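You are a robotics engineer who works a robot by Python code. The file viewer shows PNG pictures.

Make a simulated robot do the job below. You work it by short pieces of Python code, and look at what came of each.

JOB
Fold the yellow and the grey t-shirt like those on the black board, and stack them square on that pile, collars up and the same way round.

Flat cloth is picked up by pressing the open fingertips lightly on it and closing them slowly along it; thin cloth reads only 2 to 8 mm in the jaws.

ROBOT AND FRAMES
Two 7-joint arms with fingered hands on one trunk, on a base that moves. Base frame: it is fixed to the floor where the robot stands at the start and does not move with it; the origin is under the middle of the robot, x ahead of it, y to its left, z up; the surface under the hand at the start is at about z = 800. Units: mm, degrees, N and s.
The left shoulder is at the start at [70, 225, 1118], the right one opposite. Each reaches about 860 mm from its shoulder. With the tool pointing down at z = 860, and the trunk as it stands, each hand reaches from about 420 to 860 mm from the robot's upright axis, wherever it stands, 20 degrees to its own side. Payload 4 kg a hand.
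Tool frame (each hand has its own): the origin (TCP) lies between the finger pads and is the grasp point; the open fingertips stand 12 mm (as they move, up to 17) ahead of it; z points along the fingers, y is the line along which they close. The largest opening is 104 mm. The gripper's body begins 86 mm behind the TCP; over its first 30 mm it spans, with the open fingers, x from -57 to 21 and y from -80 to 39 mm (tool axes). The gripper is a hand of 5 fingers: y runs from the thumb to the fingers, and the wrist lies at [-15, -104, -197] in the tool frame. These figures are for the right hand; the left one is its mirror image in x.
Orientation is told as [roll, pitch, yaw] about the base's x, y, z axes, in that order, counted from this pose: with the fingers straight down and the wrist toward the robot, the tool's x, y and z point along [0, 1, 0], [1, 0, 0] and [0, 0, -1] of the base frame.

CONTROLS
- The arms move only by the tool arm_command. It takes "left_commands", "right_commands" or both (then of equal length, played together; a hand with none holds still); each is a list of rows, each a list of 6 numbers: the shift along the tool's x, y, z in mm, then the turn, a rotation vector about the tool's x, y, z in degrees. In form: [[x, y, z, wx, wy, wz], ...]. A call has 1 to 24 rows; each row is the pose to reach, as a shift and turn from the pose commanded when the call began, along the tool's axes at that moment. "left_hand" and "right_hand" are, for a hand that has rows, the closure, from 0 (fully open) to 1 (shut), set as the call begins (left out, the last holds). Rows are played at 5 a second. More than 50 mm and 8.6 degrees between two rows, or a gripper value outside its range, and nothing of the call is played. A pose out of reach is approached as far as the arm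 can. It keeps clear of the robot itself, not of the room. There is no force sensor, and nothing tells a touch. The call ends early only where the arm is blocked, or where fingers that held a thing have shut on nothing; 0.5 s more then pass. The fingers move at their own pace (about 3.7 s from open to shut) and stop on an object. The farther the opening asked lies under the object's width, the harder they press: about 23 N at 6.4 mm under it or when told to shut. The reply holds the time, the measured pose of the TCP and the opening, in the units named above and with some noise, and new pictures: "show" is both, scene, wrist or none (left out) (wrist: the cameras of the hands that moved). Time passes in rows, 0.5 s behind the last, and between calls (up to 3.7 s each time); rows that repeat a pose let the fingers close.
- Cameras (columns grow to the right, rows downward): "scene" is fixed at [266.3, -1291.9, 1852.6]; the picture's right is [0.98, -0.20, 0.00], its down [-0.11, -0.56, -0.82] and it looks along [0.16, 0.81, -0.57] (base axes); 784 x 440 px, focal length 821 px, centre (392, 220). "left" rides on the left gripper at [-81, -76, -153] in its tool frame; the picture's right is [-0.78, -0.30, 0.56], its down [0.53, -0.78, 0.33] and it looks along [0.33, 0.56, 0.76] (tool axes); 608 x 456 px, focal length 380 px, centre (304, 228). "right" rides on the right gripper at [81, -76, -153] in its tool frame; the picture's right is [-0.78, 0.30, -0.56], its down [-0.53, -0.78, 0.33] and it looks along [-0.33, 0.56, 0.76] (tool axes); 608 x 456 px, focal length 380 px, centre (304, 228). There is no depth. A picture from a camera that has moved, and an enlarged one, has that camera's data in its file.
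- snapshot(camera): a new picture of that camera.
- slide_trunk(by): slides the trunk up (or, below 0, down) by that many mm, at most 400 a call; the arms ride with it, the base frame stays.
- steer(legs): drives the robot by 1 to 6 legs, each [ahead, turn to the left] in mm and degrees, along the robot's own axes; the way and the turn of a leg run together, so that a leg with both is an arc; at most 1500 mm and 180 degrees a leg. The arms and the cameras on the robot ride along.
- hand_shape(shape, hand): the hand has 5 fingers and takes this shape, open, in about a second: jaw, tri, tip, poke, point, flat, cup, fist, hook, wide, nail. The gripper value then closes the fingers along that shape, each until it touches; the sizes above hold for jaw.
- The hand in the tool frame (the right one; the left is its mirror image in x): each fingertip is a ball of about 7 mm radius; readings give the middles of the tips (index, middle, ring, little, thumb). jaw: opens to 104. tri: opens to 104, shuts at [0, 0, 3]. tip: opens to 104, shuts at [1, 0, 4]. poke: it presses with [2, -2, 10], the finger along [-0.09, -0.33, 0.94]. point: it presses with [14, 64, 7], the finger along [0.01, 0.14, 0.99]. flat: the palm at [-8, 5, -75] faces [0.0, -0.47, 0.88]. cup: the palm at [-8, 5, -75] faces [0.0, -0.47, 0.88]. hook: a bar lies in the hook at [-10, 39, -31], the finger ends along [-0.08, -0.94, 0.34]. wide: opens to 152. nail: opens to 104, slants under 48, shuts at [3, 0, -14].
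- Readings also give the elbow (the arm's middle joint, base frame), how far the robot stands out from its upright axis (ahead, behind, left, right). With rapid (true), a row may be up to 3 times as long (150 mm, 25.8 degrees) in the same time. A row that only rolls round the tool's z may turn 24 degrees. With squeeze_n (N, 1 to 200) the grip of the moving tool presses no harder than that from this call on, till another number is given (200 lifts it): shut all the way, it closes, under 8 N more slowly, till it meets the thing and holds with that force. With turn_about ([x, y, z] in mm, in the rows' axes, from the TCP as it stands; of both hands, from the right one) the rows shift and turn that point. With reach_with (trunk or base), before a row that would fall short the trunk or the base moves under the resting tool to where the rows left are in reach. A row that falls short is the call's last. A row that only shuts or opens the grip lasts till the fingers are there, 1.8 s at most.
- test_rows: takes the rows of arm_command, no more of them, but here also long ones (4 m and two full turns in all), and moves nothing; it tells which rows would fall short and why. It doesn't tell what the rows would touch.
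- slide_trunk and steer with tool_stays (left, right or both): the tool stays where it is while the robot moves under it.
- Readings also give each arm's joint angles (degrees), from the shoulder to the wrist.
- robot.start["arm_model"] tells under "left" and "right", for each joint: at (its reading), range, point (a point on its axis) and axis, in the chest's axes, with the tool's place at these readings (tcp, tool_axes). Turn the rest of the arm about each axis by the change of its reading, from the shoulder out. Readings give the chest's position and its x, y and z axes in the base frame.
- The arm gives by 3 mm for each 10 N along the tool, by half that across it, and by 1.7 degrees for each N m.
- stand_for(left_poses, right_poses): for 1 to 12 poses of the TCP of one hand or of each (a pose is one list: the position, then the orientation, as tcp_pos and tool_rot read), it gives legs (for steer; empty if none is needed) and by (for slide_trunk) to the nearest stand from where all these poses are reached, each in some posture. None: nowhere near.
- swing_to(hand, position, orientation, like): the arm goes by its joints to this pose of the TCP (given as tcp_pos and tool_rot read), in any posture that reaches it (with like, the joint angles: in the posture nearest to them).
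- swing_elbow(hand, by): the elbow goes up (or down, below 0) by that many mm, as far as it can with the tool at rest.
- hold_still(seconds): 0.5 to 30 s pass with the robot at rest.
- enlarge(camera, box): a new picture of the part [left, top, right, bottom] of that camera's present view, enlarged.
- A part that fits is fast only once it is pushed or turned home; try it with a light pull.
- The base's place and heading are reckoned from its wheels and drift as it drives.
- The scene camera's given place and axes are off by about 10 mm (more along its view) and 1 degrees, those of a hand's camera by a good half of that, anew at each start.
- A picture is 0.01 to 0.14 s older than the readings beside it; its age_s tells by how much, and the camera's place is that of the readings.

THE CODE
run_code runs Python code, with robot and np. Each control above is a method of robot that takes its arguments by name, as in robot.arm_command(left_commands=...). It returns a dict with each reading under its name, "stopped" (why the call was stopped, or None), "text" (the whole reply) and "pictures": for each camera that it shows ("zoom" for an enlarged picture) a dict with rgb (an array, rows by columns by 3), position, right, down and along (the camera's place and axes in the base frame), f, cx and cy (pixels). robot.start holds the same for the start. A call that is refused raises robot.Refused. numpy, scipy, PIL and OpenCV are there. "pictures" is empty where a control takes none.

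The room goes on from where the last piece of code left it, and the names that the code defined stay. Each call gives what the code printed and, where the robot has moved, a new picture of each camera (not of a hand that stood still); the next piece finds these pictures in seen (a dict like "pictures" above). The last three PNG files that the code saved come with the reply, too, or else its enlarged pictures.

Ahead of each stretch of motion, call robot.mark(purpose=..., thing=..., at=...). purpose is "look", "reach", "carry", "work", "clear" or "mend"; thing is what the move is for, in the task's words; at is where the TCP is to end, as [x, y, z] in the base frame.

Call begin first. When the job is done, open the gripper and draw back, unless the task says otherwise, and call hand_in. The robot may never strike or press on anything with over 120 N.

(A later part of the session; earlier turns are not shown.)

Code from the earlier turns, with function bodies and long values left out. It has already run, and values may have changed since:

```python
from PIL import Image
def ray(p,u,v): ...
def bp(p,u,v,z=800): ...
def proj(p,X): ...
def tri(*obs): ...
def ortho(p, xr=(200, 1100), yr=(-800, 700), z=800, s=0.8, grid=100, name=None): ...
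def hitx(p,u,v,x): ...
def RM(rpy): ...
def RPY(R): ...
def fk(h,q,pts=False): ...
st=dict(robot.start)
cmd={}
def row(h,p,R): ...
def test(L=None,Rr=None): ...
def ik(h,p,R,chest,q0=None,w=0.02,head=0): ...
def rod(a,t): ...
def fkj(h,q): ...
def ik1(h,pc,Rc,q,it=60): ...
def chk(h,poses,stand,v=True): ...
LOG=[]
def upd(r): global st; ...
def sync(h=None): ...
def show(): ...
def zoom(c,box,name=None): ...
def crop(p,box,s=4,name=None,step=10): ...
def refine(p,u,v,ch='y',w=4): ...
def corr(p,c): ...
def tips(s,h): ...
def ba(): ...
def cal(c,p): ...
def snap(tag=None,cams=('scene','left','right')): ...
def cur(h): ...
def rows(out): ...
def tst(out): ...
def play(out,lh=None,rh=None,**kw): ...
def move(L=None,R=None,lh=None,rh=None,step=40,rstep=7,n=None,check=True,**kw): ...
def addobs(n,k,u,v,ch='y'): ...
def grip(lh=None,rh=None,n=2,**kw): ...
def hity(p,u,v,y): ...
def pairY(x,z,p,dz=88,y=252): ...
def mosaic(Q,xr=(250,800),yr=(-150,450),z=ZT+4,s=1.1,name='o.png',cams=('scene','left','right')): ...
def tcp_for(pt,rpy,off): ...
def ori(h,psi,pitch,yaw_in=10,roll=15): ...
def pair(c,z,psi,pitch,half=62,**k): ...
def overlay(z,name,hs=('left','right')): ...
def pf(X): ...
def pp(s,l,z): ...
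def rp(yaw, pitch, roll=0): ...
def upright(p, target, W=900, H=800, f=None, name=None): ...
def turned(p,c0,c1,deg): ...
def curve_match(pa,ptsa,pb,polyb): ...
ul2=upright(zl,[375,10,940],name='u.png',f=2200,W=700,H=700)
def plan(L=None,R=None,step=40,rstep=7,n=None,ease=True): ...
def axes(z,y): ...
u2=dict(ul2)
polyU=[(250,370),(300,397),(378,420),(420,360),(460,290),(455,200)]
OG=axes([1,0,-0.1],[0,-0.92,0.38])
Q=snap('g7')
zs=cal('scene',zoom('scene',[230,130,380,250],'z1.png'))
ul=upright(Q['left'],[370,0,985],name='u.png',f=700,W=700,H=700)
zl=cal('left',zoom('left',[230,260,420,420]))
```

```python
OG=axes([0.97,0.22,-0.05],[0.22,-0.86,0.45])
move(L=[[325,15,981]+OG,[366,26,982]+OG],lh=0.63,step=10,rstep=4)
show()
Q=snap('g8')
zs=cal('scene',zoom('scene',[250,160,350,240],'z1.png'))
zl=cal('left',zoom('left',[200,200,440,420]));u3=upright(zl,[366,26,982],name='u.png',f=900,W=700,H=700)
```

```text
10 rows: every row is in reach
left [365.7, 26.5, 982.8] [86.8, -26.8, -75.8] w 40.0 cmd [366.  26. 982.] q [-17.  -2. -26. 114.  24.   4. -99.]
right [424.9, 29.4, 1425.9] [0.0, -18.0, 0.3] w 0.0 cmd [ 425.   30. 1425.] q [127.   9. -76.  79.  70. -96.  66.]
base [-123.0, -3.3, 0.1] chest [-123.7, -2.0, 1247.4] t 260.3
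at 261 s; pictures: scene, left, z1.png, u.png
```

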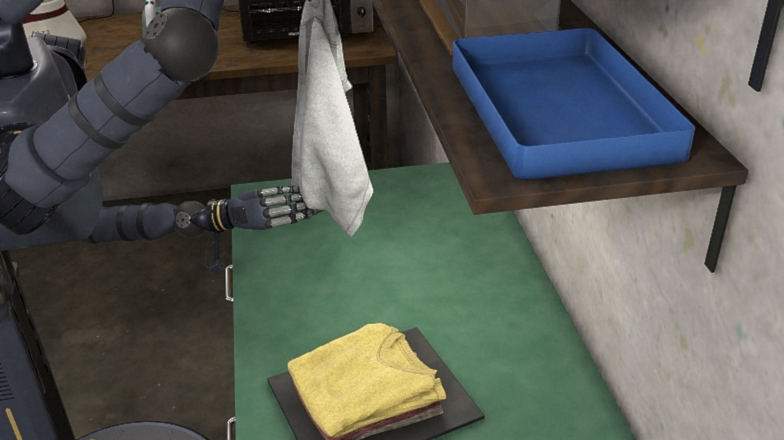

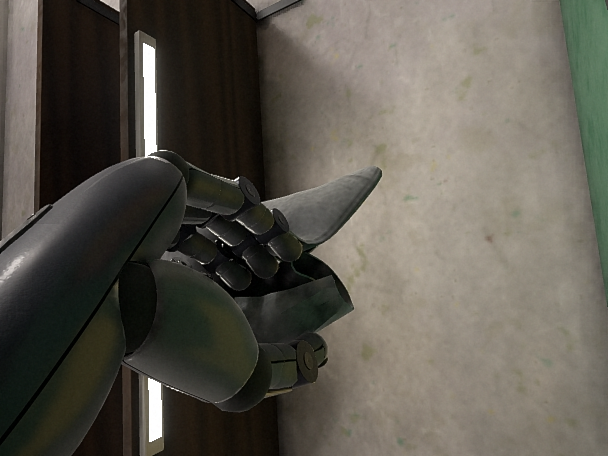

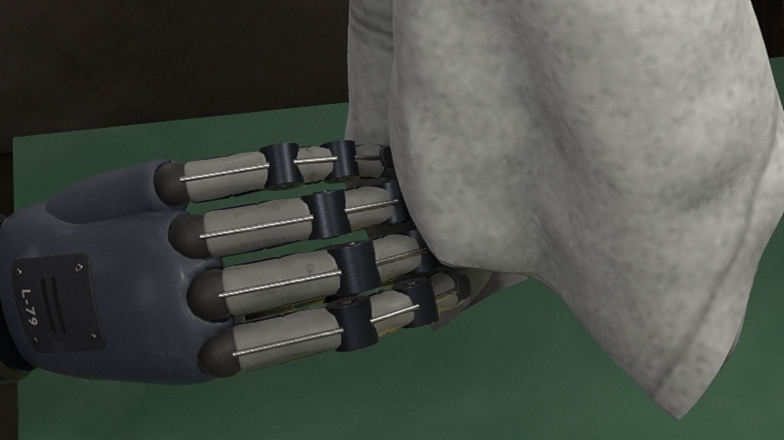

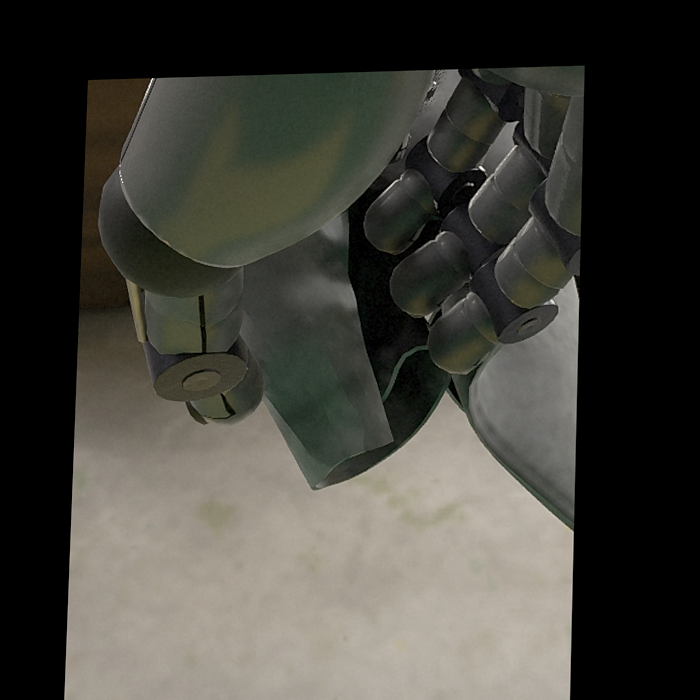

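```python
grip(lh=1,squeeze_n=22)
show();print(st['left_fingertips'])
zs=cal('scene',zoom('scene',[250,160,350,240],'z1.png'))
zl=cal('left',zoom('left',[200,200,440,420]));u3=upright(zl,[366,26,982],name='u.png',f=900,W=700,H=700)
```

```text
left [365.5, 26.4, 982.8] [86.8, -26.8, -75.8] w 0.0 cmd [366.  26. 982.] q [-17.  -2. -26. 114.  24.   4. -99.]
right [424.9, 29.4, 1425.8] [0.0, -18.0, 0.3] w 0.0 cmd [ 425.   30. 1425.] q [127.   9. -76.  79.  70. -96.  66.]
base [-123.0, -3.3, 0.1] chest [-123.6, -2.0, 1247.4] t 263.4
[[-8.3, 4.4, 3.4], [11.5, -0.5, 3.9], [27.8, -0.2, 1.5], [43.1, 0.7, -11.7], [-0.9, -7.1, 2.5]]
at 264 s; pictures: scene, left, z1.png, u.png
```

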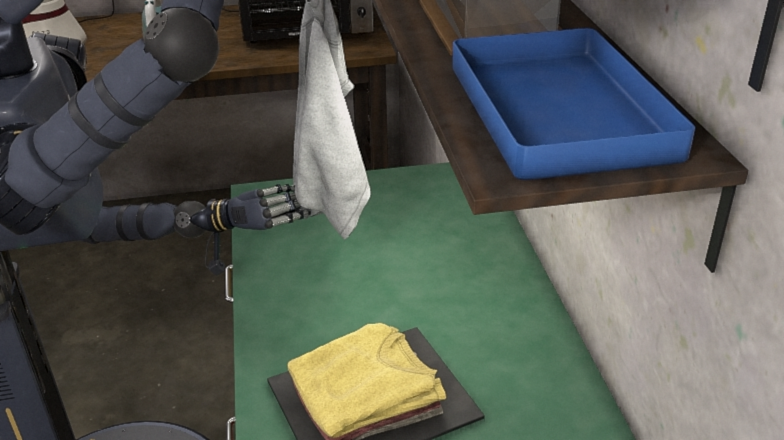

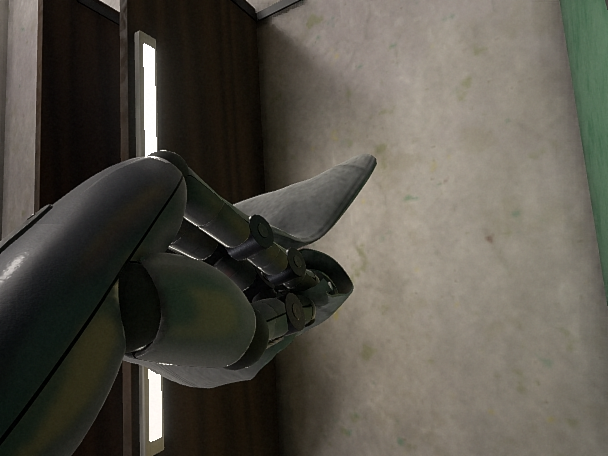

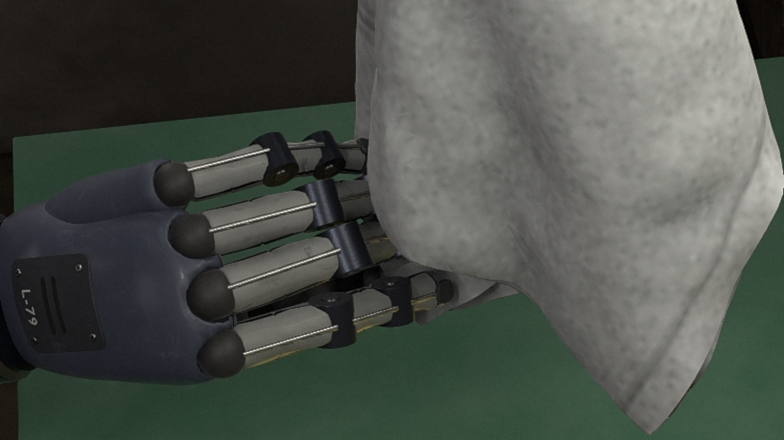

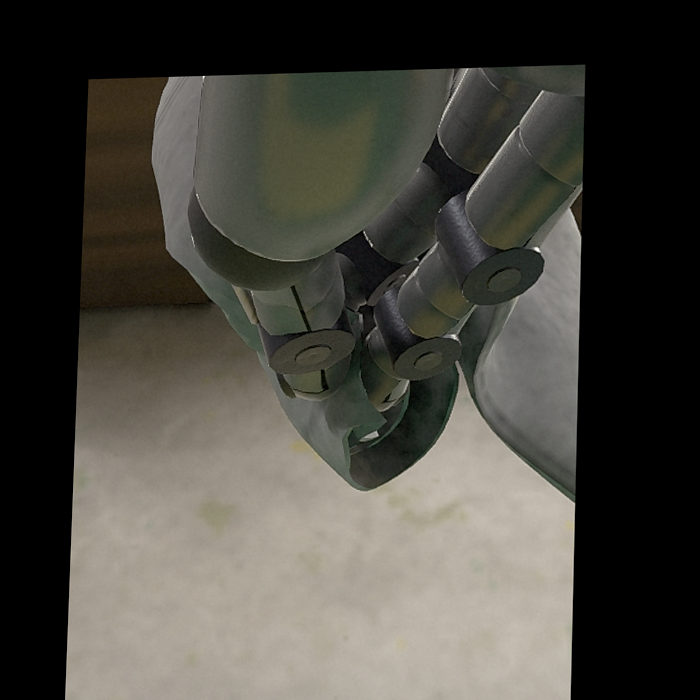

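```python
print(cmd)
show()
```

```text
{'left': (array([366.,  26., 982.]), array([[-0.1,  0.2,  1. ],
       [ 0.5, -0.9,  0.2],
       [ 0.9,  0.5, -0.1]])), 'right': (array([ 425.,   30., 1425.]), array([[-0. ,  1. ,  0.3],
       [ 1. ,  0. ,  0. ],
       [-0. ,  0.3, -1. ]]))}
left [365.5, 26.4, 982.8] [86.8, -26.8, -75.8] w 0.0 cmd [366.  26. 982.] q [-17.  -2. -26. 114.  24.   4. -99.]
right [424.9, 29.4, 1425.8] [0.0, -18.0, 0.3] w 0.0 cmd [ 425.   30. 1425.] q [127.   9. -76.  79.  70. -96.  66.]
base [-123.0, -3.3, 0.1] chest [-123.6, -2.0, 1247.4] t 263.4
at 264 s; pictures: none, as the robot has not moved
```

```python
P=snap('g_lgrip')
Image.fromarray(P['scene']['rgb']).resize((1568,880),Image.BICUBIC).save('a.png')
z=cal('scene',zoom('scene',[330,0,590,260]));Image.fromarray(z['rgb']).save('b.png')
Image.fromarray(np.hstack([P['left']['rgb'],P['right']['rgb']])).save('c.png')
print(robot.start['arm_model']['left'])
```

```text
{'at': [70.33, 49.71, -44.51, 110.08, 57.92, -97.72, 43.99], 'range': [[-66.0, 170.0], [-23.0, 147.0], [-147.0, 147.0], [2.0, 144.0], [-164.0, 164.0], [-115.0, 115.0], [-172.0, 172.0]], 'point': [[69.8, 155.0, 0.1], [69.8, 225.0, 0.1], [130.1, 300.5, -21.5], [285.7, 467.6, -61.9], [350.7, 410.6, -9.4], [453.8, 265.7, 103.7], [486.9, 265.7, 59.8]], 'axis': [[0.0, -1.0, 0.0], [0.3365, 0.0, 0.9417], [-0.609, -0.7628, 0.2176], [0.2764, -0.4612, -0.8432], [-0.4891, 0.6877, -0.5365], [-0.5541, -0.72, -0.4177], [-0.6017, -0.0003, 0.7987]], 'slides': [False, False, False, False, False, False, False], 'tcp': [558.3, 250.7, -93.5], 'tool_axes': [[-0.0008, 1.0, -0.0002], [1.0, 0.0008, -0.0001], [-0.0001, -0.0002, -1.0]]}
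at 268 s; pictures: a.png, b.png, c.png
```

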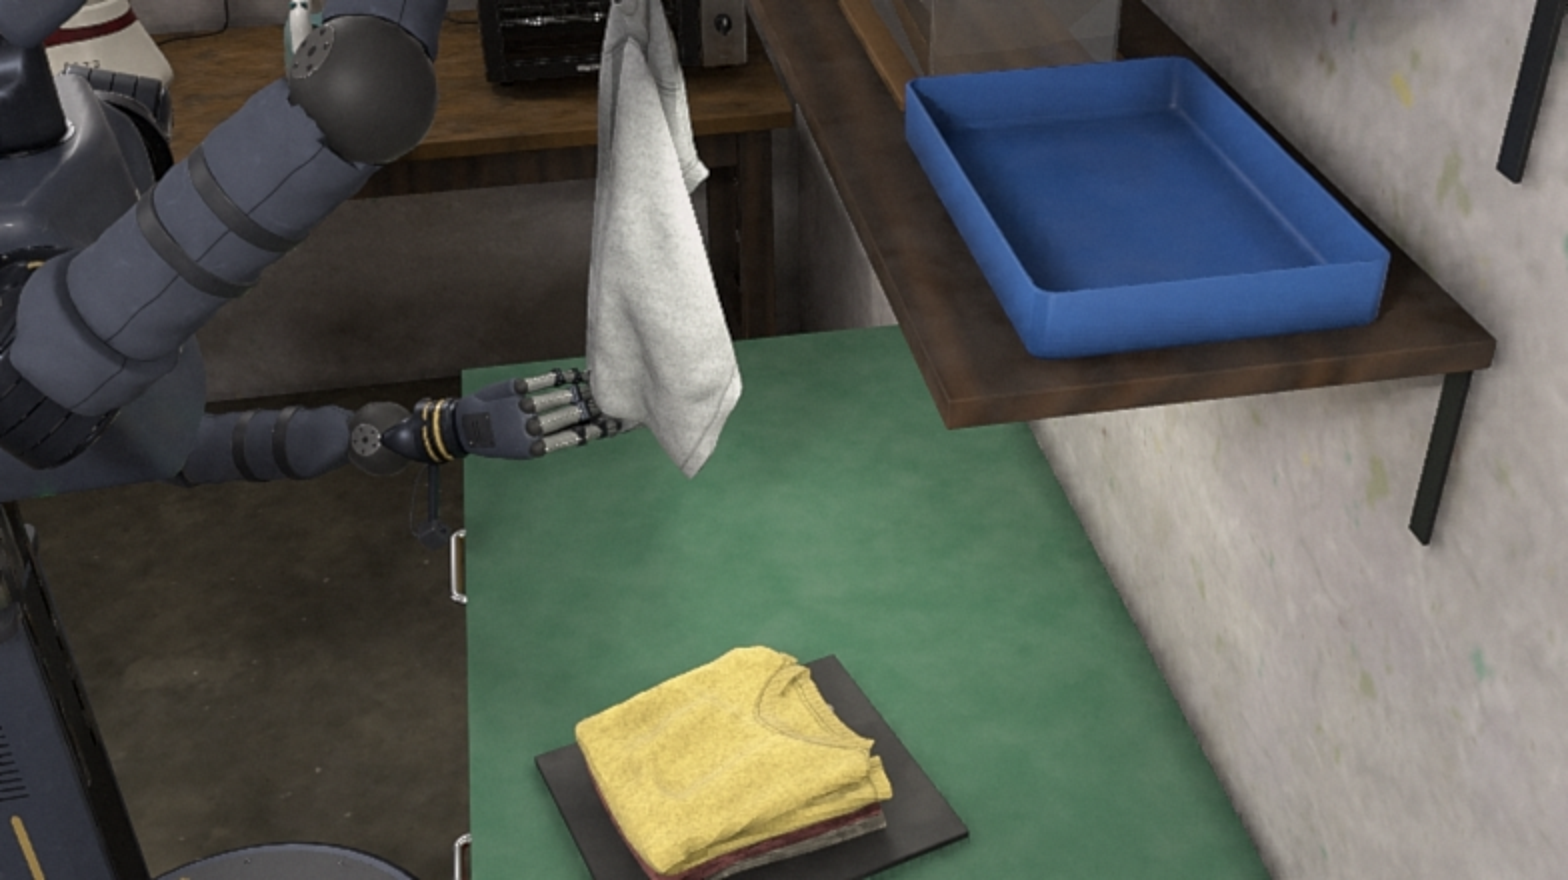

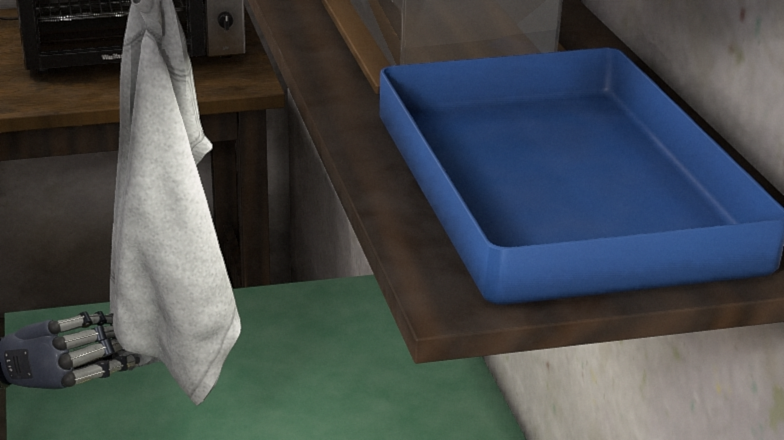

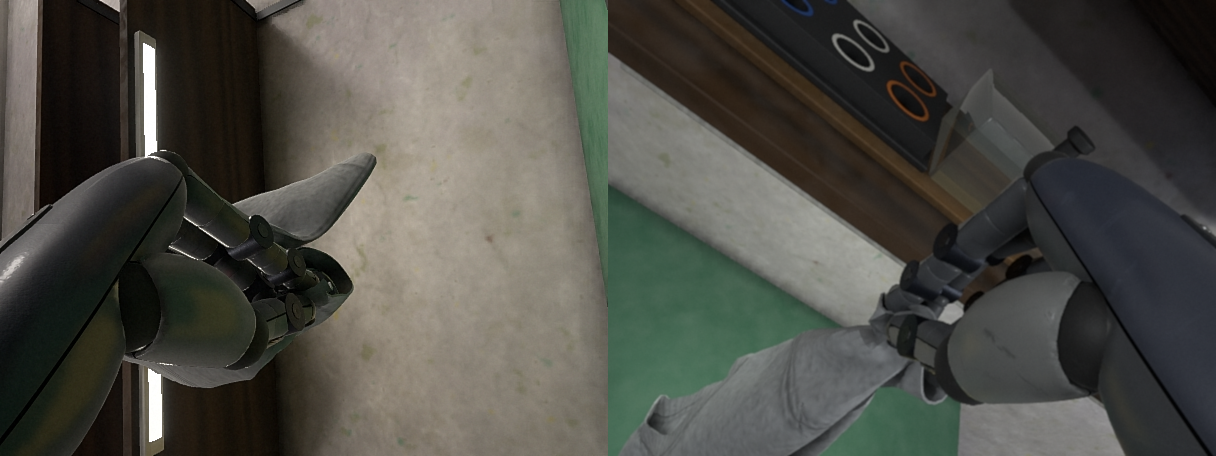

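```python
OM=axes([0.5,-0.5,-0.707],[0.5,-0.5,0.707])
S=[-123.6,-2,1247,0]
Lw=[[366,70,1000]+axes([0.85,-0.2,-0.3],[0.05,-0.8,0.6]),[370,150,1080]+OM,[375,230,1200]+axes([0.3,-0.6,-0.74],[0.85,-0.2,0.5]),[380,240,1320]+rp(0,-18,-45),[380,200,1400]+rp(0,-20,-50)]
chk('left',Lw,S)
Rw=[[425,20,1420]+rp(0,-18),[425,-20,1400]+rp(0,-18),[420,-80,1340]+rp(0,-18),[410,-110,1250]+rp(0,-18),[400,-60,1130]+rp(0,-18)]
chk('right',Rw,S)
for a,b in zip(Lw,Rw): print(np.linalg.norm(np.array(a[:3])-b[:3]))
o=plan(Lw,Rw);tst(o)
print([ (t,) for t,_,_ in LOG][-60:])
```

```text
l [366, 70, 1000, np.float64(65.85866223376378), np.float64(-37.39736624560066), np.float64(-88.0134151775226)] margin 20 [ 25.  53. -65. 124. -73. -26.  69.] el [  43.  475. 1057.] wr [ 187.  204. 1012.]
l [370, 150, 1080, np.float64(3.1805546814635168e-15), np.float64(-45.00432648466886), np.float64(-45.000000000000014)] margin 15 [ 38.  75. -55. 129.  17.  -7.  55.] el [  19.  537. 1174.] wr [ 230.  311. 1146.]
l [375, 230, 1200, np.float64(-31.146674493516937), np.float64(-30.03944721621267), np.float64(-13.070625377040123)] margin 19 [ 51.  87. -41. 125.  96. -26.  26.] el [ -20.  552. 1239.] wr [ 234.  381. 1287.]
l [380, 240, 1320, np.float64(-45.0), np.float64(-17.999999999999986), np.float64(-3.1805546814635168e-15)] margin 29 [ 64.  74. -27. 115.  96. -58.  50.] el [  45.  537. 1219.] wr [ 241.  390. 1410.]
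l [380, 200, 1400, np.float64(-50.00000000000001), np.float64(-20.000000000000004), np.float64(-3.1805546814635168e-15)] margin 33 [ 81.  63. -32. 111.  93. -65.  59.] el [ 105.  513. 1240.] wr [ 242.  361. 1473.]
r [425, 20, 1420, np.float64(0.0), np.float64(-18.0), np.float64(0.0)] margin 26 [133.  12. -86.  81.  78. -89.  69.] el [ 184. -276. 1472.] wr [ 265.    5. 1575.]
r [425, -20, 1400, np.float64(0.0), np.float64(-18.0), np.float64(0.0)] margin 26 [132.  20. -87.  89.  77. -89.  70.] el [ 183. -319. 1459.] wr [ 265.  -35. 1555.]
r [420, -80, 1340, np.float64(0.0), np.float64(-18.0), np.float64(0.0)] margin 28 [126.  32. -87. 105.  73. -87.  73.] el [ 180. -385. 1419.] wr [ 260.  -95. 1495.]
r [410, -110, 1250, np.float64(0.0), np.float64(-18.0), np.float64(0.0)] margin 24 [116.  40. -88. 120.  62. -86.  80.] el [ 183. -426. 1364.] wr [ 250. -125. 1405.]
r [400, -60, 1130, np.float64(0.0), np.float64(-18.0), np.float64(0.0)] margin 19 [101.  32. -93. 125.  44. -90.  94.] el [ 232. -385. 1299.] wr [ 240.  -75. 1285.]
427.06088558892867
366.5037516861185
343.11076928595526
358.1898937714463
375.3664875824692
25 rows: every row is in reach
[('start',), ('back',), ('pre1',), ('hang1',), ('lay1',), ('lay2',), ('fold1',), ('rel1',), ('sm0',), ('sm1',), ('sl0',), ('sl1',), ('sl2',), ('sl3',), ('sl4',), ('sl5',), ('sl6',), ('sl7',), ('sl8',), ('pre2',), ('g2',), ('f2a',), ('f2b',), ('f2c',), ('c0',), ('c1',), ('c2',), ('c3',), ('h0',), ('h1',), ('h2',), ('h3',), ('w1',), ('w2',), ('w3',), ('r1',), ('p0',), ('p1',), ('p2',), ('p3',), ('p4',), ('p5',), ('p6',), ('pat0',), ('pat1',), ('g0',), ('g1',), ('g2',), ('g3',), ('g4',), ('g5',), ('g6',), ('g7',), ('g8',), ('g_lgrip',)]
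at 272 s; pictures: scene
```

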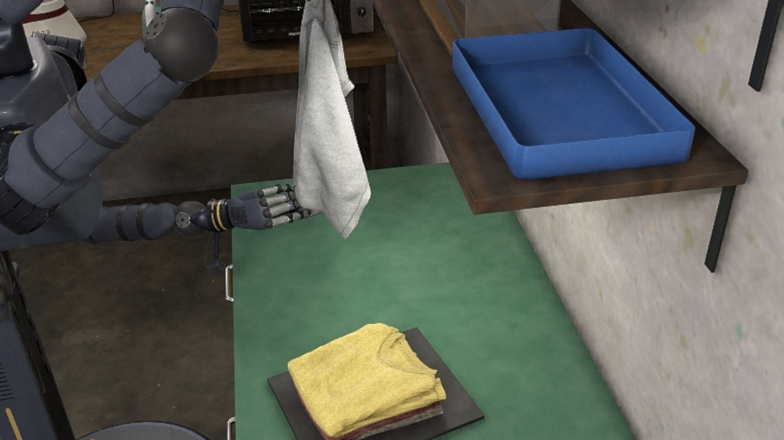

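```python
robot.mark(purpose='work',thing='grey t-shirt',at=[380,240,1320])
r=move(Lw[:4],Rw[:3]+[[415,-110,1290]+rp(0,-18)],step=35,rstep=6.5)
show()
P=snap('g9')
Image.fromarray(P['scene']['rgb']).resize((1568,880),Image.BICUBIC).save('a.png')
```

```text
23 rows: every row is in reach
left [379.2, 240.4, 1320.7] [-45.0, -18.2, 0.1] w 0.0 cmd [ 380.  240. 1320.] q [ 52.  56.  -3. 116.  85. -78.  50.]
right [414.2, -110.8, 1291.2] [0.0, -18.0, 0.3] w 0.0 cmd [ 415. -110. 1290.] q [114.  39. -79. 115.  64. -91.  73.]
base [-123.0, -3.3, 0.1] chest [-123.7, -1.9, 1247.6] t 276.9
at 277 s; pictures: scene, right, left, a.png
```

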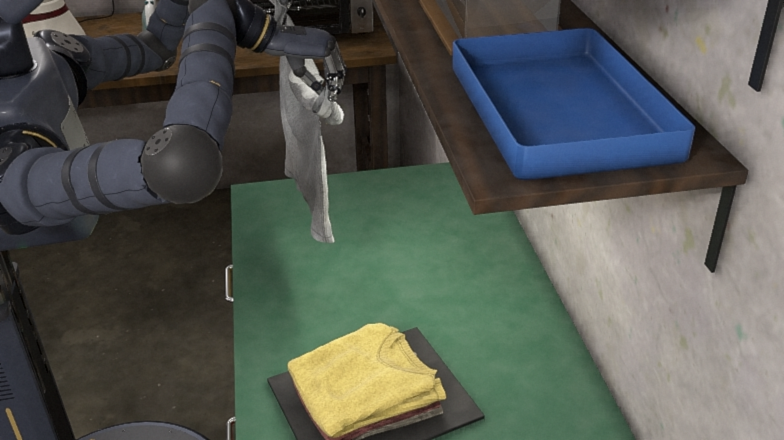

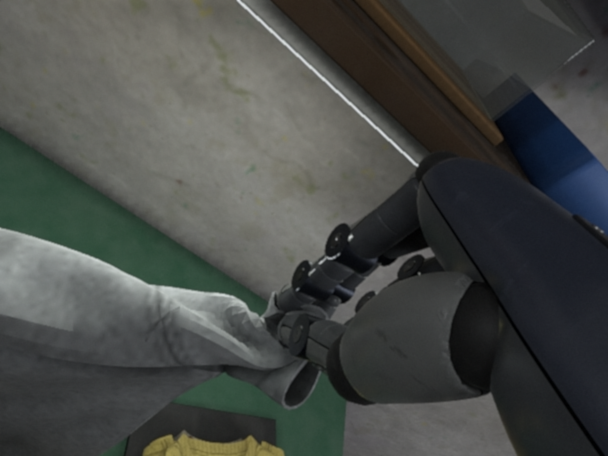

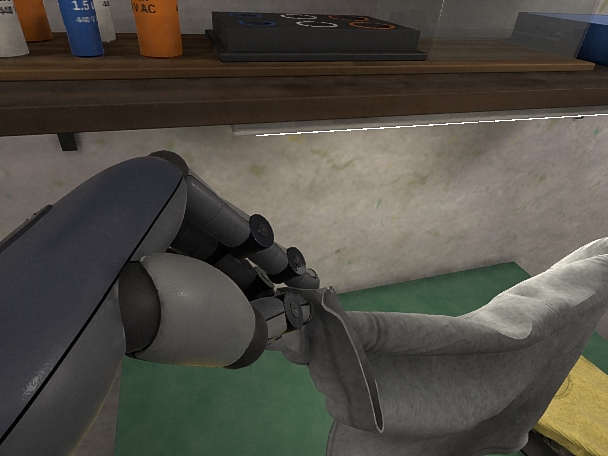

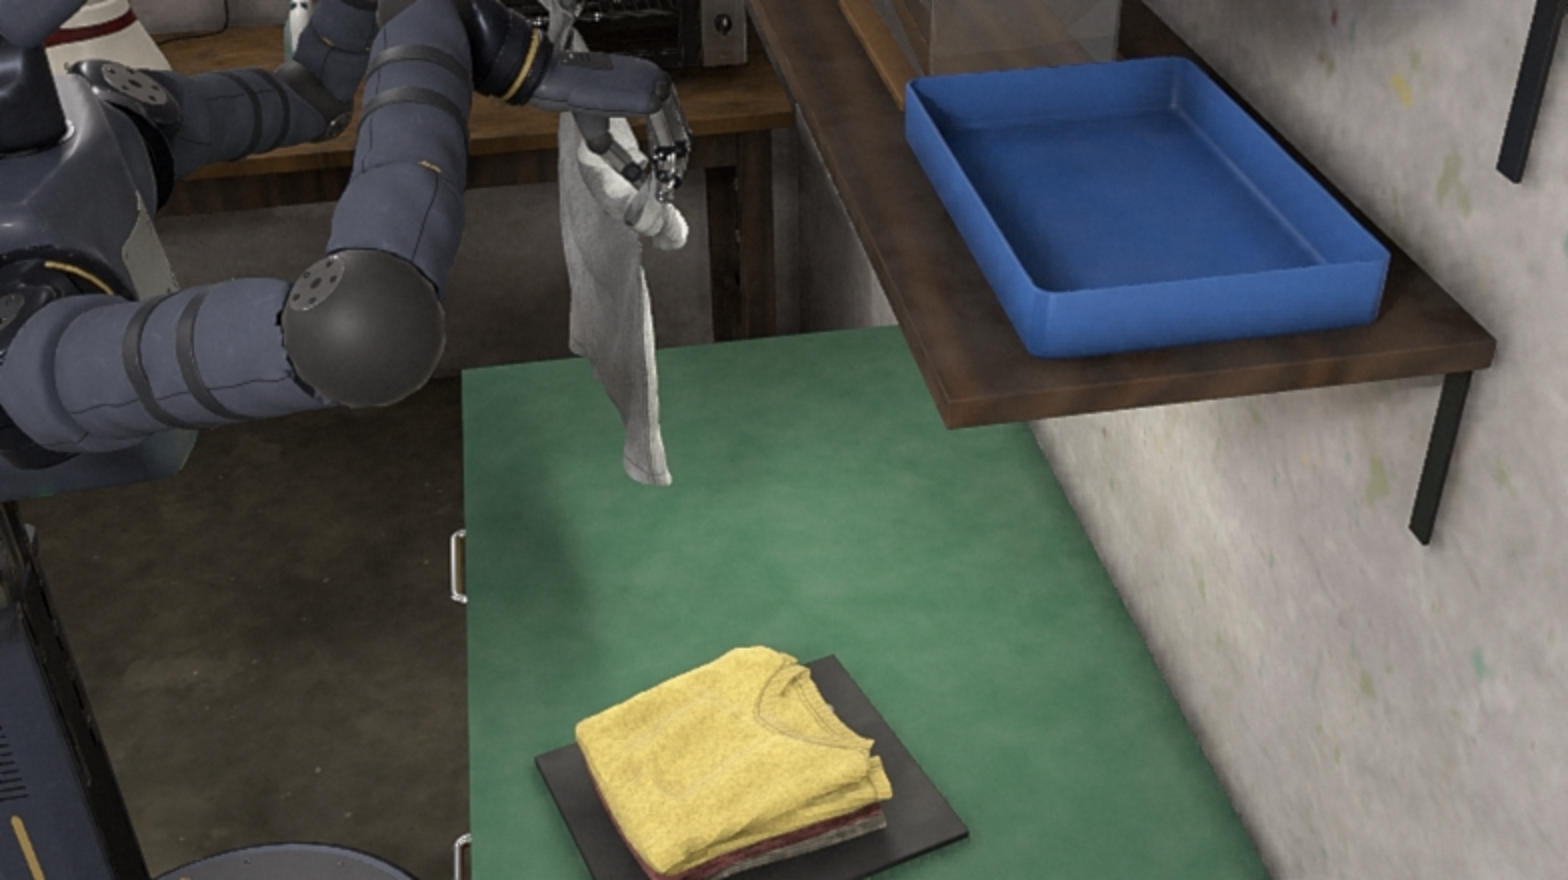

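```python
vl=upright(P['left'],[400,60,1200],W=900,H=800,f=450,name='a.png')
vr=upright(P['right'],[400,60,1200],W=900,H=800,f=450,name='b.png')
z=cal('scene',zoom('scene',[220,0,420,260]));Image.fromarray(z['rgb']).save('c.png')
def atx(p,u,v,x):
    o,d=ray(p,u,v);return o+d*(x-o[0])/d[0]
def aty(p,u,v,y):
    o,d=ray(p,u,v);return o+d*(y-o[1])/d[1]
for y in(-150,-100,-50,0):print(aty(P['scene'],325,241,y))
for y in(150,200,250):print(aty(P['scene'],288,177,y))
print(P['left']['position'],P['right']['position'])
```

```text
[ 385.2 -150.  1027.8]
[ 390.1 -100.   992.1]
[395.  -50.  956.3]
[400.    0.  920.6]
[349.6 150.  985.6]
[352.2 200.  955.7]
[354.9 250.  925.9]
[ 251.1  286.  1454.8] [ 304.9  -32.4 1406.2]
at 279 s; pictures: a.png, b.png, c.png
```

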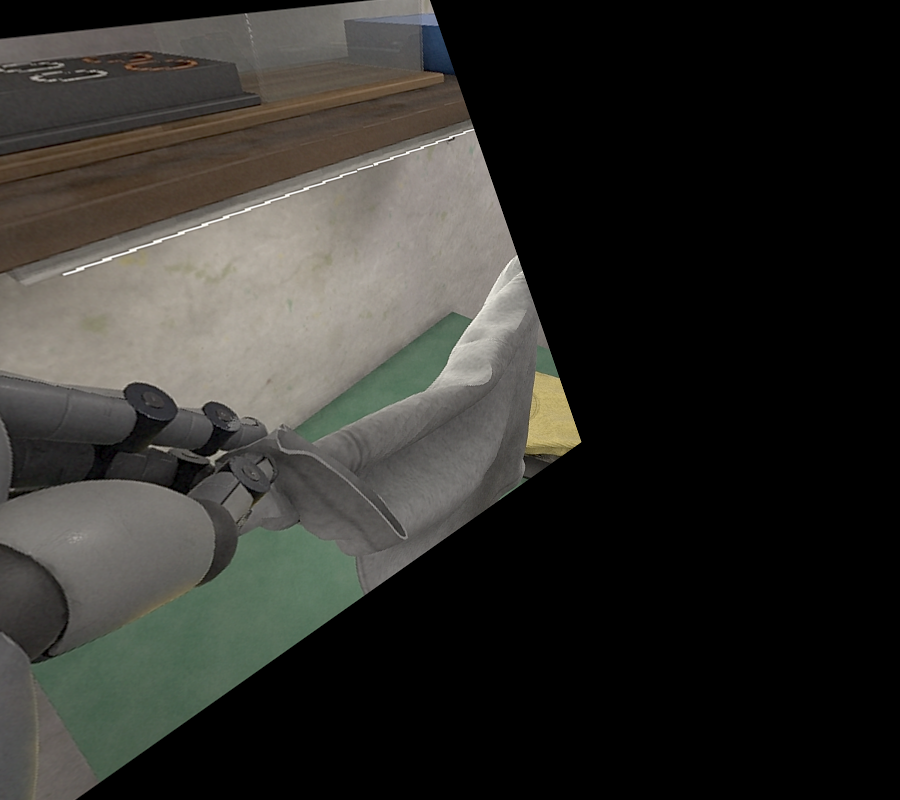

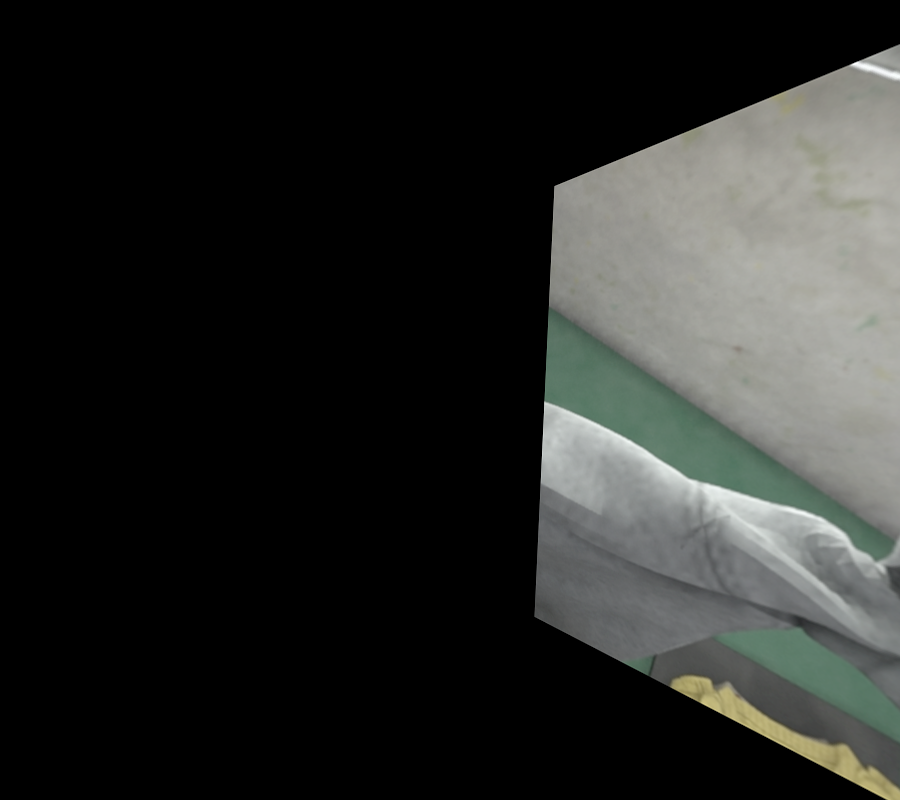

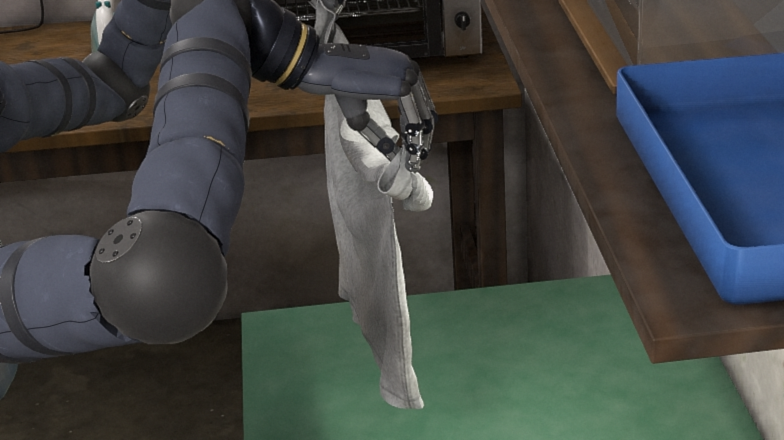

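```python
yl,yr_=340,-90
Lf=[[440,310,1245]+rp(-5,-30,-30),[560,yl,1195]+rp(-5,-52,-15),[755,yl,1185]+rp(0,-58,-10)]
Rf=[[450,-100,1240]+rp(0,-30,5),[560,yr_,1195]+rp(5,-52,10),[755,yr_,1185]+rp(8,-58,10)]
Ld=[[735,yl,1150]+rp(0,-56,-10),[690,yl,1110]+rp(-5,-52,-10),[600,yl,1030]+rp(-15,-44,-10),[500,yl,940]+rp(-40,-30,-5),[420,yl,870]+rp(-60,-20,0),[365,yl,828]+rp(-75,-12,0)]
Rd=[[735,yr_,1150]+rp(8,-56,10),[690,yr_,1110]+rp(8,-52,10),[600,yr_,1030]+rp(10,-44,10),[500,yr_,940]+rp(12,-34,10),[420,yr_,870]+rp(15,-26,10),[365,yr_,828]+rp(15,-20,10)]
Lf=[[round(float(a),1) for a in p] for p in Lf];Rf=[[round(float(a),1) for a in p] for p in Rf]
Ld=[[round(float(a),1) for a in p] for p in Ld];Rd=[[round(float(a),1) for a in p] for p in Rd]
chk('left',Lf+Ld,S);chk('right',Rf+Rd,S)
o=plan(Lf+Ld,Rf+Rd);tst(o)
def handtop(h,p):
    s=-1 if h=='left' else 1
    pts=np.array([[s*x,y,z] for x in(-58,24) for y,z in((41,-60),(41,-116),(-80,-116),(10,0))]+[[s*81,-76,-153],[s*-15,-104,-197]])
    X=np.array(p[:3])+pts@RM(p[3:]).T; X[-2:,2]+=45
    m=X[:,0]>480
    return round(X[m,2].max()) if m.any() else None
for h in o: print(h,[handtop(h,p) for p in o[h]])
# side-fold reach, x-aligned
for h,p in [('left',[720,290,811]+rp(-45,-15)),('left',[720,135,820]+rp(-45,-15)),('right',[340,380,811]+rp(80,-10)),('right',[340,50,820]+rp(70,0)),
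            ('right',[720,-35,811]+rp(45,-15)),('right',[720,115,820]+rp(45,-15)),('left',[340,-130,811]+rp(-75,0)),('left',[340,200,820]+rp(-70,0))]:
    p=[round(float(a)) for a in p]
    print(h,p,[chk(h,[p],[bx,0,cz,0],False)[0] for bx,cz in((-123,1247),(-123,1148),(-70,1148),(-30,1148))])
```

```text
l [440.0, 310.0, 1245.0, -30.0, -30.0, -5.0] margin 35 [ 55.  80. -35. 109.  97. -39.  22.] el [  10.  546. 1222.] wr [ 278.  436. 1334.]
l [560.0, 340.0, 1195.0, -15.0, -52.0, -5.0] margin 47 [ 59.  69. -54.  97.  41. -10.  48.] el [  64.  526. 1190.] wr [ 355.  424. 1228.]
l [755.0, 340.0, 1185.0, -10.0, -58.0, -0.0] margin 38 [ 78.  34. -69.  40.  27.   6.  51.] el [ 227.  391. 1197.] wr [ 537.  389. 1198.]
l [735.0, 340.0, 1150.0, -10.0, -56.0, -0.0] margin 46 [ 71.  37. -61.  48.  22.   2.  51.] el [ 208.  408. 1166.] wr [ 518.  389. 1170.]
l [690.0, 340.0, 1110.0, -10.0, -52.0, -5.0] margin 58 [ 68.  46. -68.  60.  32.   3.  49.] el [ 173.  449. 1164.] wr [ 480.  408. 1146.]
l [600.0, 340.0, 1030.0, -10.0, -44.0, -15.0] margin 63 [ 68.  60. -84.  74.  32.  11.  56.] el [ 118.  497. 1180.] wr [ 412.  441. 1095.]
l [500.0, 340.0, 940.0, -5.0, -30.0, -40.0] margin 58 [ 66.  64. -89.  73. -10.  32.  87.] el [  93.  512. 1181.] wr [ 377.  486. 1057.]
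l [420.0, 340.0, 870.0, 0.0, -20.0, -60.0] margin 47 [ 19.  46. -12.  74. 101. -68. -75.] el [  42.  458. 1035.] wr [ 350.  491. 1020.]
l [365.0, 340.0, 828.0, 0.0, -12.0, -75.0] margin 46 [ 23.  54. -30.  74. 109. -69. -86.] el [  39.  484. 1067.] wr [342. 482. 999.]
r [450.0, -100.0, 1240.0, 5.0, -30.0, 0.0] margin 22 [ 98.  41. -77. 122.  40. -84.  79.] el [ 204. -430. 1288.] wr [ 262. -132. 1357.]
r [560.0, -90.0, 1195.0, 10.0, -52.0, 5.0] margin 36 [ 59.  34. -53. 108.   0. -53.  66.] el [ 195. -400. 1114.] wr [ 350. -158. 1231.]
r [755.0, -90.0, 1185.0, 10.0, -58.0, 8.0] margin 35 [ 71.  12. -50.  46.  -7.  -9.  62.] el [ 259. -280. 1154.] wr [ 546. -169. 1198.]
r [735.0, -90.0, 1150.0, 10.0, -56.0, 8.0] margin 38 [ 66.  15. -51.  54.  -9. -13.  65.] el [ 247. -297. 1128.] wr [ 527. -169. 1171.]
r [690.0, -90.0, 1110.0, 10.0, -52.0, 8.0] margin 44 [ 60.  21. -53.  69.  -6. -22.  65.] el [ 223. -331. 1100.] wr [ 484. -169. 1146.]
r [600.0, -90.0, 1030.0, 10.0, -44.0, 10.0] margin 53 [ 48.  30. -55.  89.  -4. -32.  65.] el [ 173. -380. 1061.] wr [ 403. -174. 1095.]
r [500.0, -90.0, 940.0, 10.0, -34.0, 12.0] margin 41 [ 37.  37. -57. 103.  -4. -38.  67.] el [ 118. -413. 1035.] wr [ 321. -178. 1041.]
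r [420.0, -90.0, 870.0, 10.0, -26.0, 15.0] margin 35 [ 28.  41. -60. 109.  -5. -39.  67.] el [  76. -432. 1022.] wr [ 261. -183.  997.]
r [365.0, -90.0, 828.0, 10.0, -20.0, 15.0] margin 32 [ 22.  42. -61. 112.  -6. -42.  68.] el [  50. -437. 1014.] wr [ 220. -180.  972.]
30 rows: every row is in reach
left [None, None, None, None, 1273, 1286, 1292, 1299, 1295, 1292, 1289, 1287, 1283, 1258, 1233, 1212, 1190, 1168, 1147, 1126, 1107, 1087, 1061, 1040, 1020, 949, None, None, None, None]
right [None, None, None, None, 1231, 1284, 1299, 1299, 1295, 1292, 1289, 1287, 1283, 1258, 1233, 1212, 1190, 1168, 1147, 1126, 1106, 1086, 1054, 986, 963, None, None, None, None, None]
left [720, 290, 811, 0, -15, -45] [-1288, -1253, -203, 20]
left [720, 135, 820, 0, -15, -45] [-278, -1173, -3, 43]
right [340, 380, 811, 0, -10, 80] [-191, -105, -52, -32]
right [340, 50, 820, 0, 0, 70] [45, 41, 31, 23]
right [720, -35, 811, 0, -15, 45] [-261, -1173, -38, 34]
right [720, 115, 820, 0, -15, 45] [-236, -266, -112, -3]
left [340, -130, 811, 0, 0, -75] [32, 34, 36, 35]
left [340, 200, 820, 0, 0, -70] [44, 34, 24, 16]
at 279 s; pictures: scene
```

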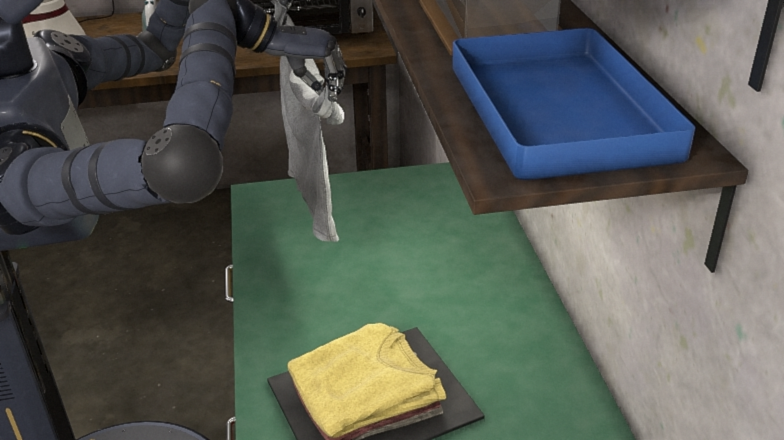

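```python
yc=55
stands=[(-60,1100),(-30,1148),(-30,1080),(0,1148),(0,1080)]
def T(h,p):
    p=[round(float(a)) for a in p]
    print(h,p,[chk(h,[p],[bx,0,cz,0],False)[0] for bx,cz in stands])
for yaw,pit in((-45,-15),(-25,-15),(-60,-20)):
    T('left',[715,yc+160,811]+rp(yaw,pit));T('left',[715,yc+10,820]+rp(yaw,pit))
for yaw,pit in((45,-15),(25,-15),(60,-20)):
    T('right',[715,yc-160,811]+rp(yaw,pit));T('right',[715,yc-10,820]+rp(yaw,pit))
for yaw,pit in((80,-10),(60,-10)):
    T('right',[340,yc+250,811]+rp(yaw,pit));T('right',[340,yc-80,820]+rp(yaw,pit));T('right',[300,yc+160,811]+rp(yaw,pit))
    T('left',[340,yc-250,811]+rp(-yaw,pit));T('left',[340,yc+80,820]+rp(-yaw,pit));T('left',[300,yc-160,811]+rp(-yaw,pit))
print({k:v for k,v in st.items() if 'out' in k or 'stand' in k})
print(r['text'])
```

```text
left [715, 215, 811, 0, -15, -45] [26, 39, 48, 53, 59]
left [715, 65, 820, 0, -15, -45] [34, 39, 42, 45, 47]
left [715, 215, 811, 0, -15, -25] [51, 56, 59, 62, 64]
left [715, 65, 820, 0, -15, -25] [38, 42, 44, 46, 48]
left [715, 215, 811, 0, -20, -60] [-17, -17, 24, 34, 44]
left [715, 65, 820, 0, -20, -60] [-15, 25, 36, 39, 43]
right [715, -105, 811, 0, -15, 45] [34, 42, 45, 49, 51]
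right [715, 45, 820, 0, -15, 45] [17, 25, 28, 32, 34]
right [715, -105, 811, 0, -15, 25] [42, 46, 48, 50, 52]
right [715, 45, 820, 0, -15, 25] [23, 26, 29, 31, 33]
right [715, -105, 811, 0, -20, 60] [-23, 22, 36, 42, 46]
right [715, 45, 820, 0, -20, 60] [-95, 5, 24, 28, 32]
right [340, 305, 811, 0, -10, 80] [12, 12, 12, 12, 11]
right [340, -25, 820, 0, -10, 80] [21, 20, 14, 14, 9]
right [300, 215, 811, 0, -10, 80] [27, 27, 26, 27, 25]
left [340, -195, 811, 0, -10, -80] [30, 31, 30, 31, 30]
left [340, 135, 820, 0, -10, -80] [21, 19, 14, 14, 8]
left [300, -105, 811, 0, -10, -80] [25, 24, 19, 20, 14]
right [340, 305, 811, 0, -10, 60] [10, 10, 9, 9, 8]
right [340, -25, 820, 0, -10, 60] [13, 12, 6, 7, 1]
right [300, 215, 811, 0, -10, 60] [24, 24, 23, 23, 21]
left [340, -195, 811, 0, -10, -60] [28, 28, 28, 28, 27]
left [340, 135, 820, 0, -10, -60] [12, 11, 5, 6, -5]
left [300, -105, 811, 0, -10, -60] [19, 19, 13, 15, 9]
{'stands out': [570.0, 270.0, 580.0, 480.0], "left joints allow a turn about the tool's z of": [190.0, -160.0], "right joints allow a turn about the tool's z of": [130.0, -210.0]}
clock: 276.9
left_tcp_pos: [379.2, 240.4, 1320.7]
left_tool_rot: [-45.0, -18.2, 0.1]
left_width: 0.0
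left_shape: jaw
left_fingertips: [[-8.0, 4.2, 4.5], [12.8, -0.5, 4.3], [27.8, -0.2, 1.5], [43.1, 0.7, -11.7], [0.1, -6.7, 3.5]]
left_joint angles: [52.5, 55.7, -2.9, 115.7, 84.7, -77.8, 50.3]
left_elbow: [107.0, 495.0, 1150.0]
right_tcp_pos: [414.2, -110.8, 1291.2]
right_tool_rot: [0.0, -18.0, 0.3]
right_width: 0.0
right_shape: jaw
right_fingertips: [[6.1, 2.0, 3.6], [-8.2, 1.9, 5.5], [-28.3, -0.4, -0.3], [-43.1, 2.6, -11.8], [-0.3, -9.6, 2.6]]
right_joint angles: [113.9, 38.8, -79.4, 114.6, 64.4, -91.0, 73.0]
right_elbow: [191.0, -418.0, 1360.0]
left joints allow a turn about the tool's z of: [190.0, -160.0]
right joints allow a turn about the tool's z of: [130.0, -210.0]
trunk travel left (down, up): [-743.0, 197.0]
robot x, y, heading: [-123.0, -3.3, 0.1]
stands out: [570.0, 270.0, 580.0, 480.0]
chest position: [-123.7, -1.9, 1247.6]
chest axes: [[1.0, -0.0007, -0.0002], [0.0007, 1.0, 0.0], [0.0002, 0.0, 1.0]]
at 279 s; pictures: none, as the robot has not moved
```

```python
yl,yr_=270,-155
Lf=[[440,260,1245]+rp(-5,-30,-30),[560,yl,1192]+rp(-5,-52,-15),[745,yl,1182]+rp(-5,-58,-10)]
Rf=[[450,-140,1240]+rp(0,-30,5),[560,yr_,1192]+rp(5,-52,10),[745,yr_,1182]+rp(8,-58,10)]
robot.mark(purpose='carry',thing='grey t-shirt',at=[745,yl,1182])
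r=move(Lf,Rf,step=28,rstep=6)
show()
P=snap('g10')
Image.fromarray(P['scene']['rgb']).resize((1568,880),Image.BICUBIC).save('a.png')
```

```text
17 rows: every row is in reach
left [744.2, 269.5, 1182.8] [-10.2, -57.9, -5.1] w 0.0 cmd [ 745.  270. 1182.] q [ 67.  28. -41.  49.  88.  -8. -33.]
right [745.3, -154.7, 1181.9] [10.3, -57.9, 7.9] w 0.0 cmd [ 745. -155. 1182.] q [ 76.  24. -70.  52. -30.  -9. 106.]
base [-123.0, -3.3, 0.1] chest [-123.4, -1.9, 1248.1] t 282.6
at 283 s; pictures: scene, right, left, a.png
```

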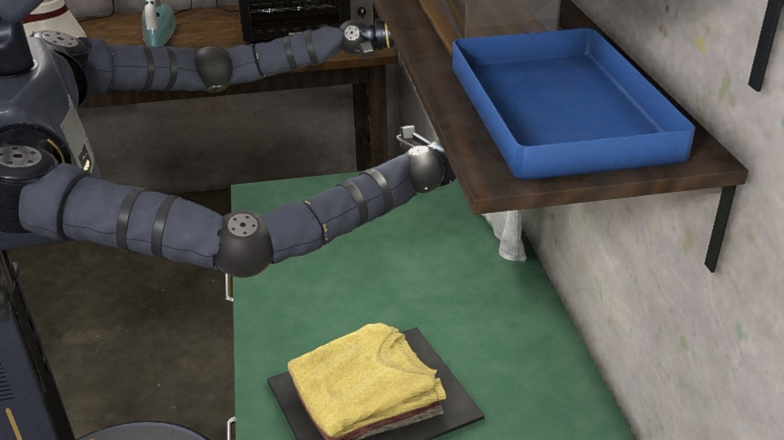

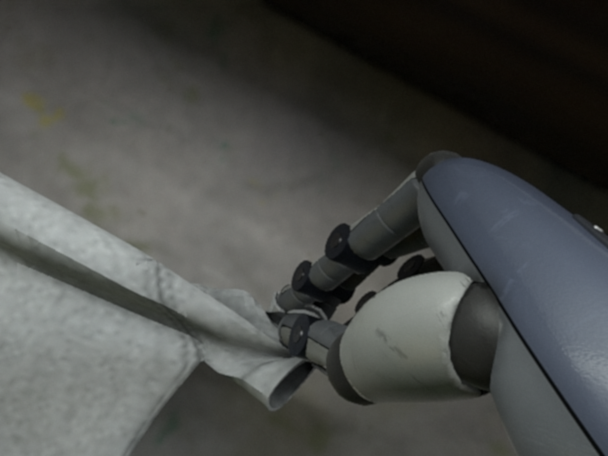

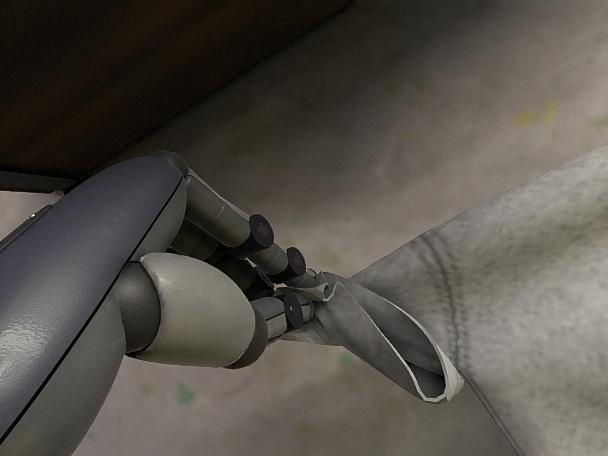

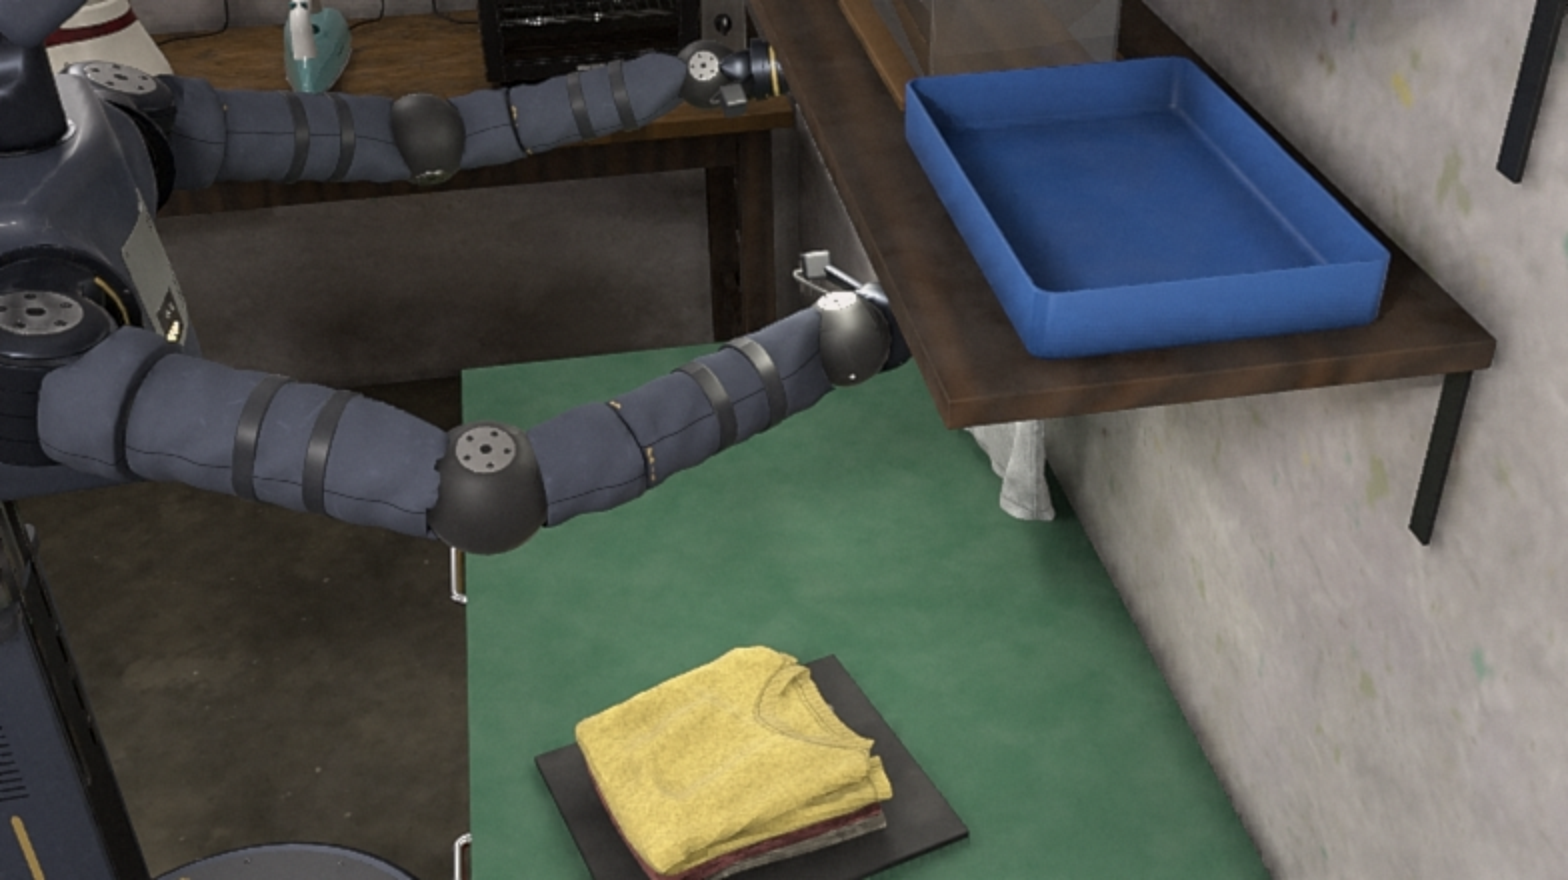

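```python
P=snap('g11')
z=cal('scene',zoom('scene',[440,190,570,300]));Image.fromarray(z['rgb']).save('c.png')
print(z['rgb'].shape)
for y in(-150,-100,-50,0):print(aty(P['scene'],513,260,y))
for y in(100,150,200,250):print(aty(P['scene'],484,216,y))
vl=upright(P['left'],[745,120,1150],W=900,H=800,f=450,name='a.png')
vr=upright(P['right'],[745,-20,1150],W=900,H=800,f=450,name='b.png')
```

```text
(440, 784, 3)
[ 732.9 -150.   925.3]
[ 752.9 -100.   885.1]
[772.8 -50.  844.9]
[792.8   0.  804.7]
[758.  100.  856.8]
[775.3 150.  821.3]
[792.6 200.  785.8]
[809.9 250.  750.3]
at 285 s; pictures: c.png, a.png, b.png
```

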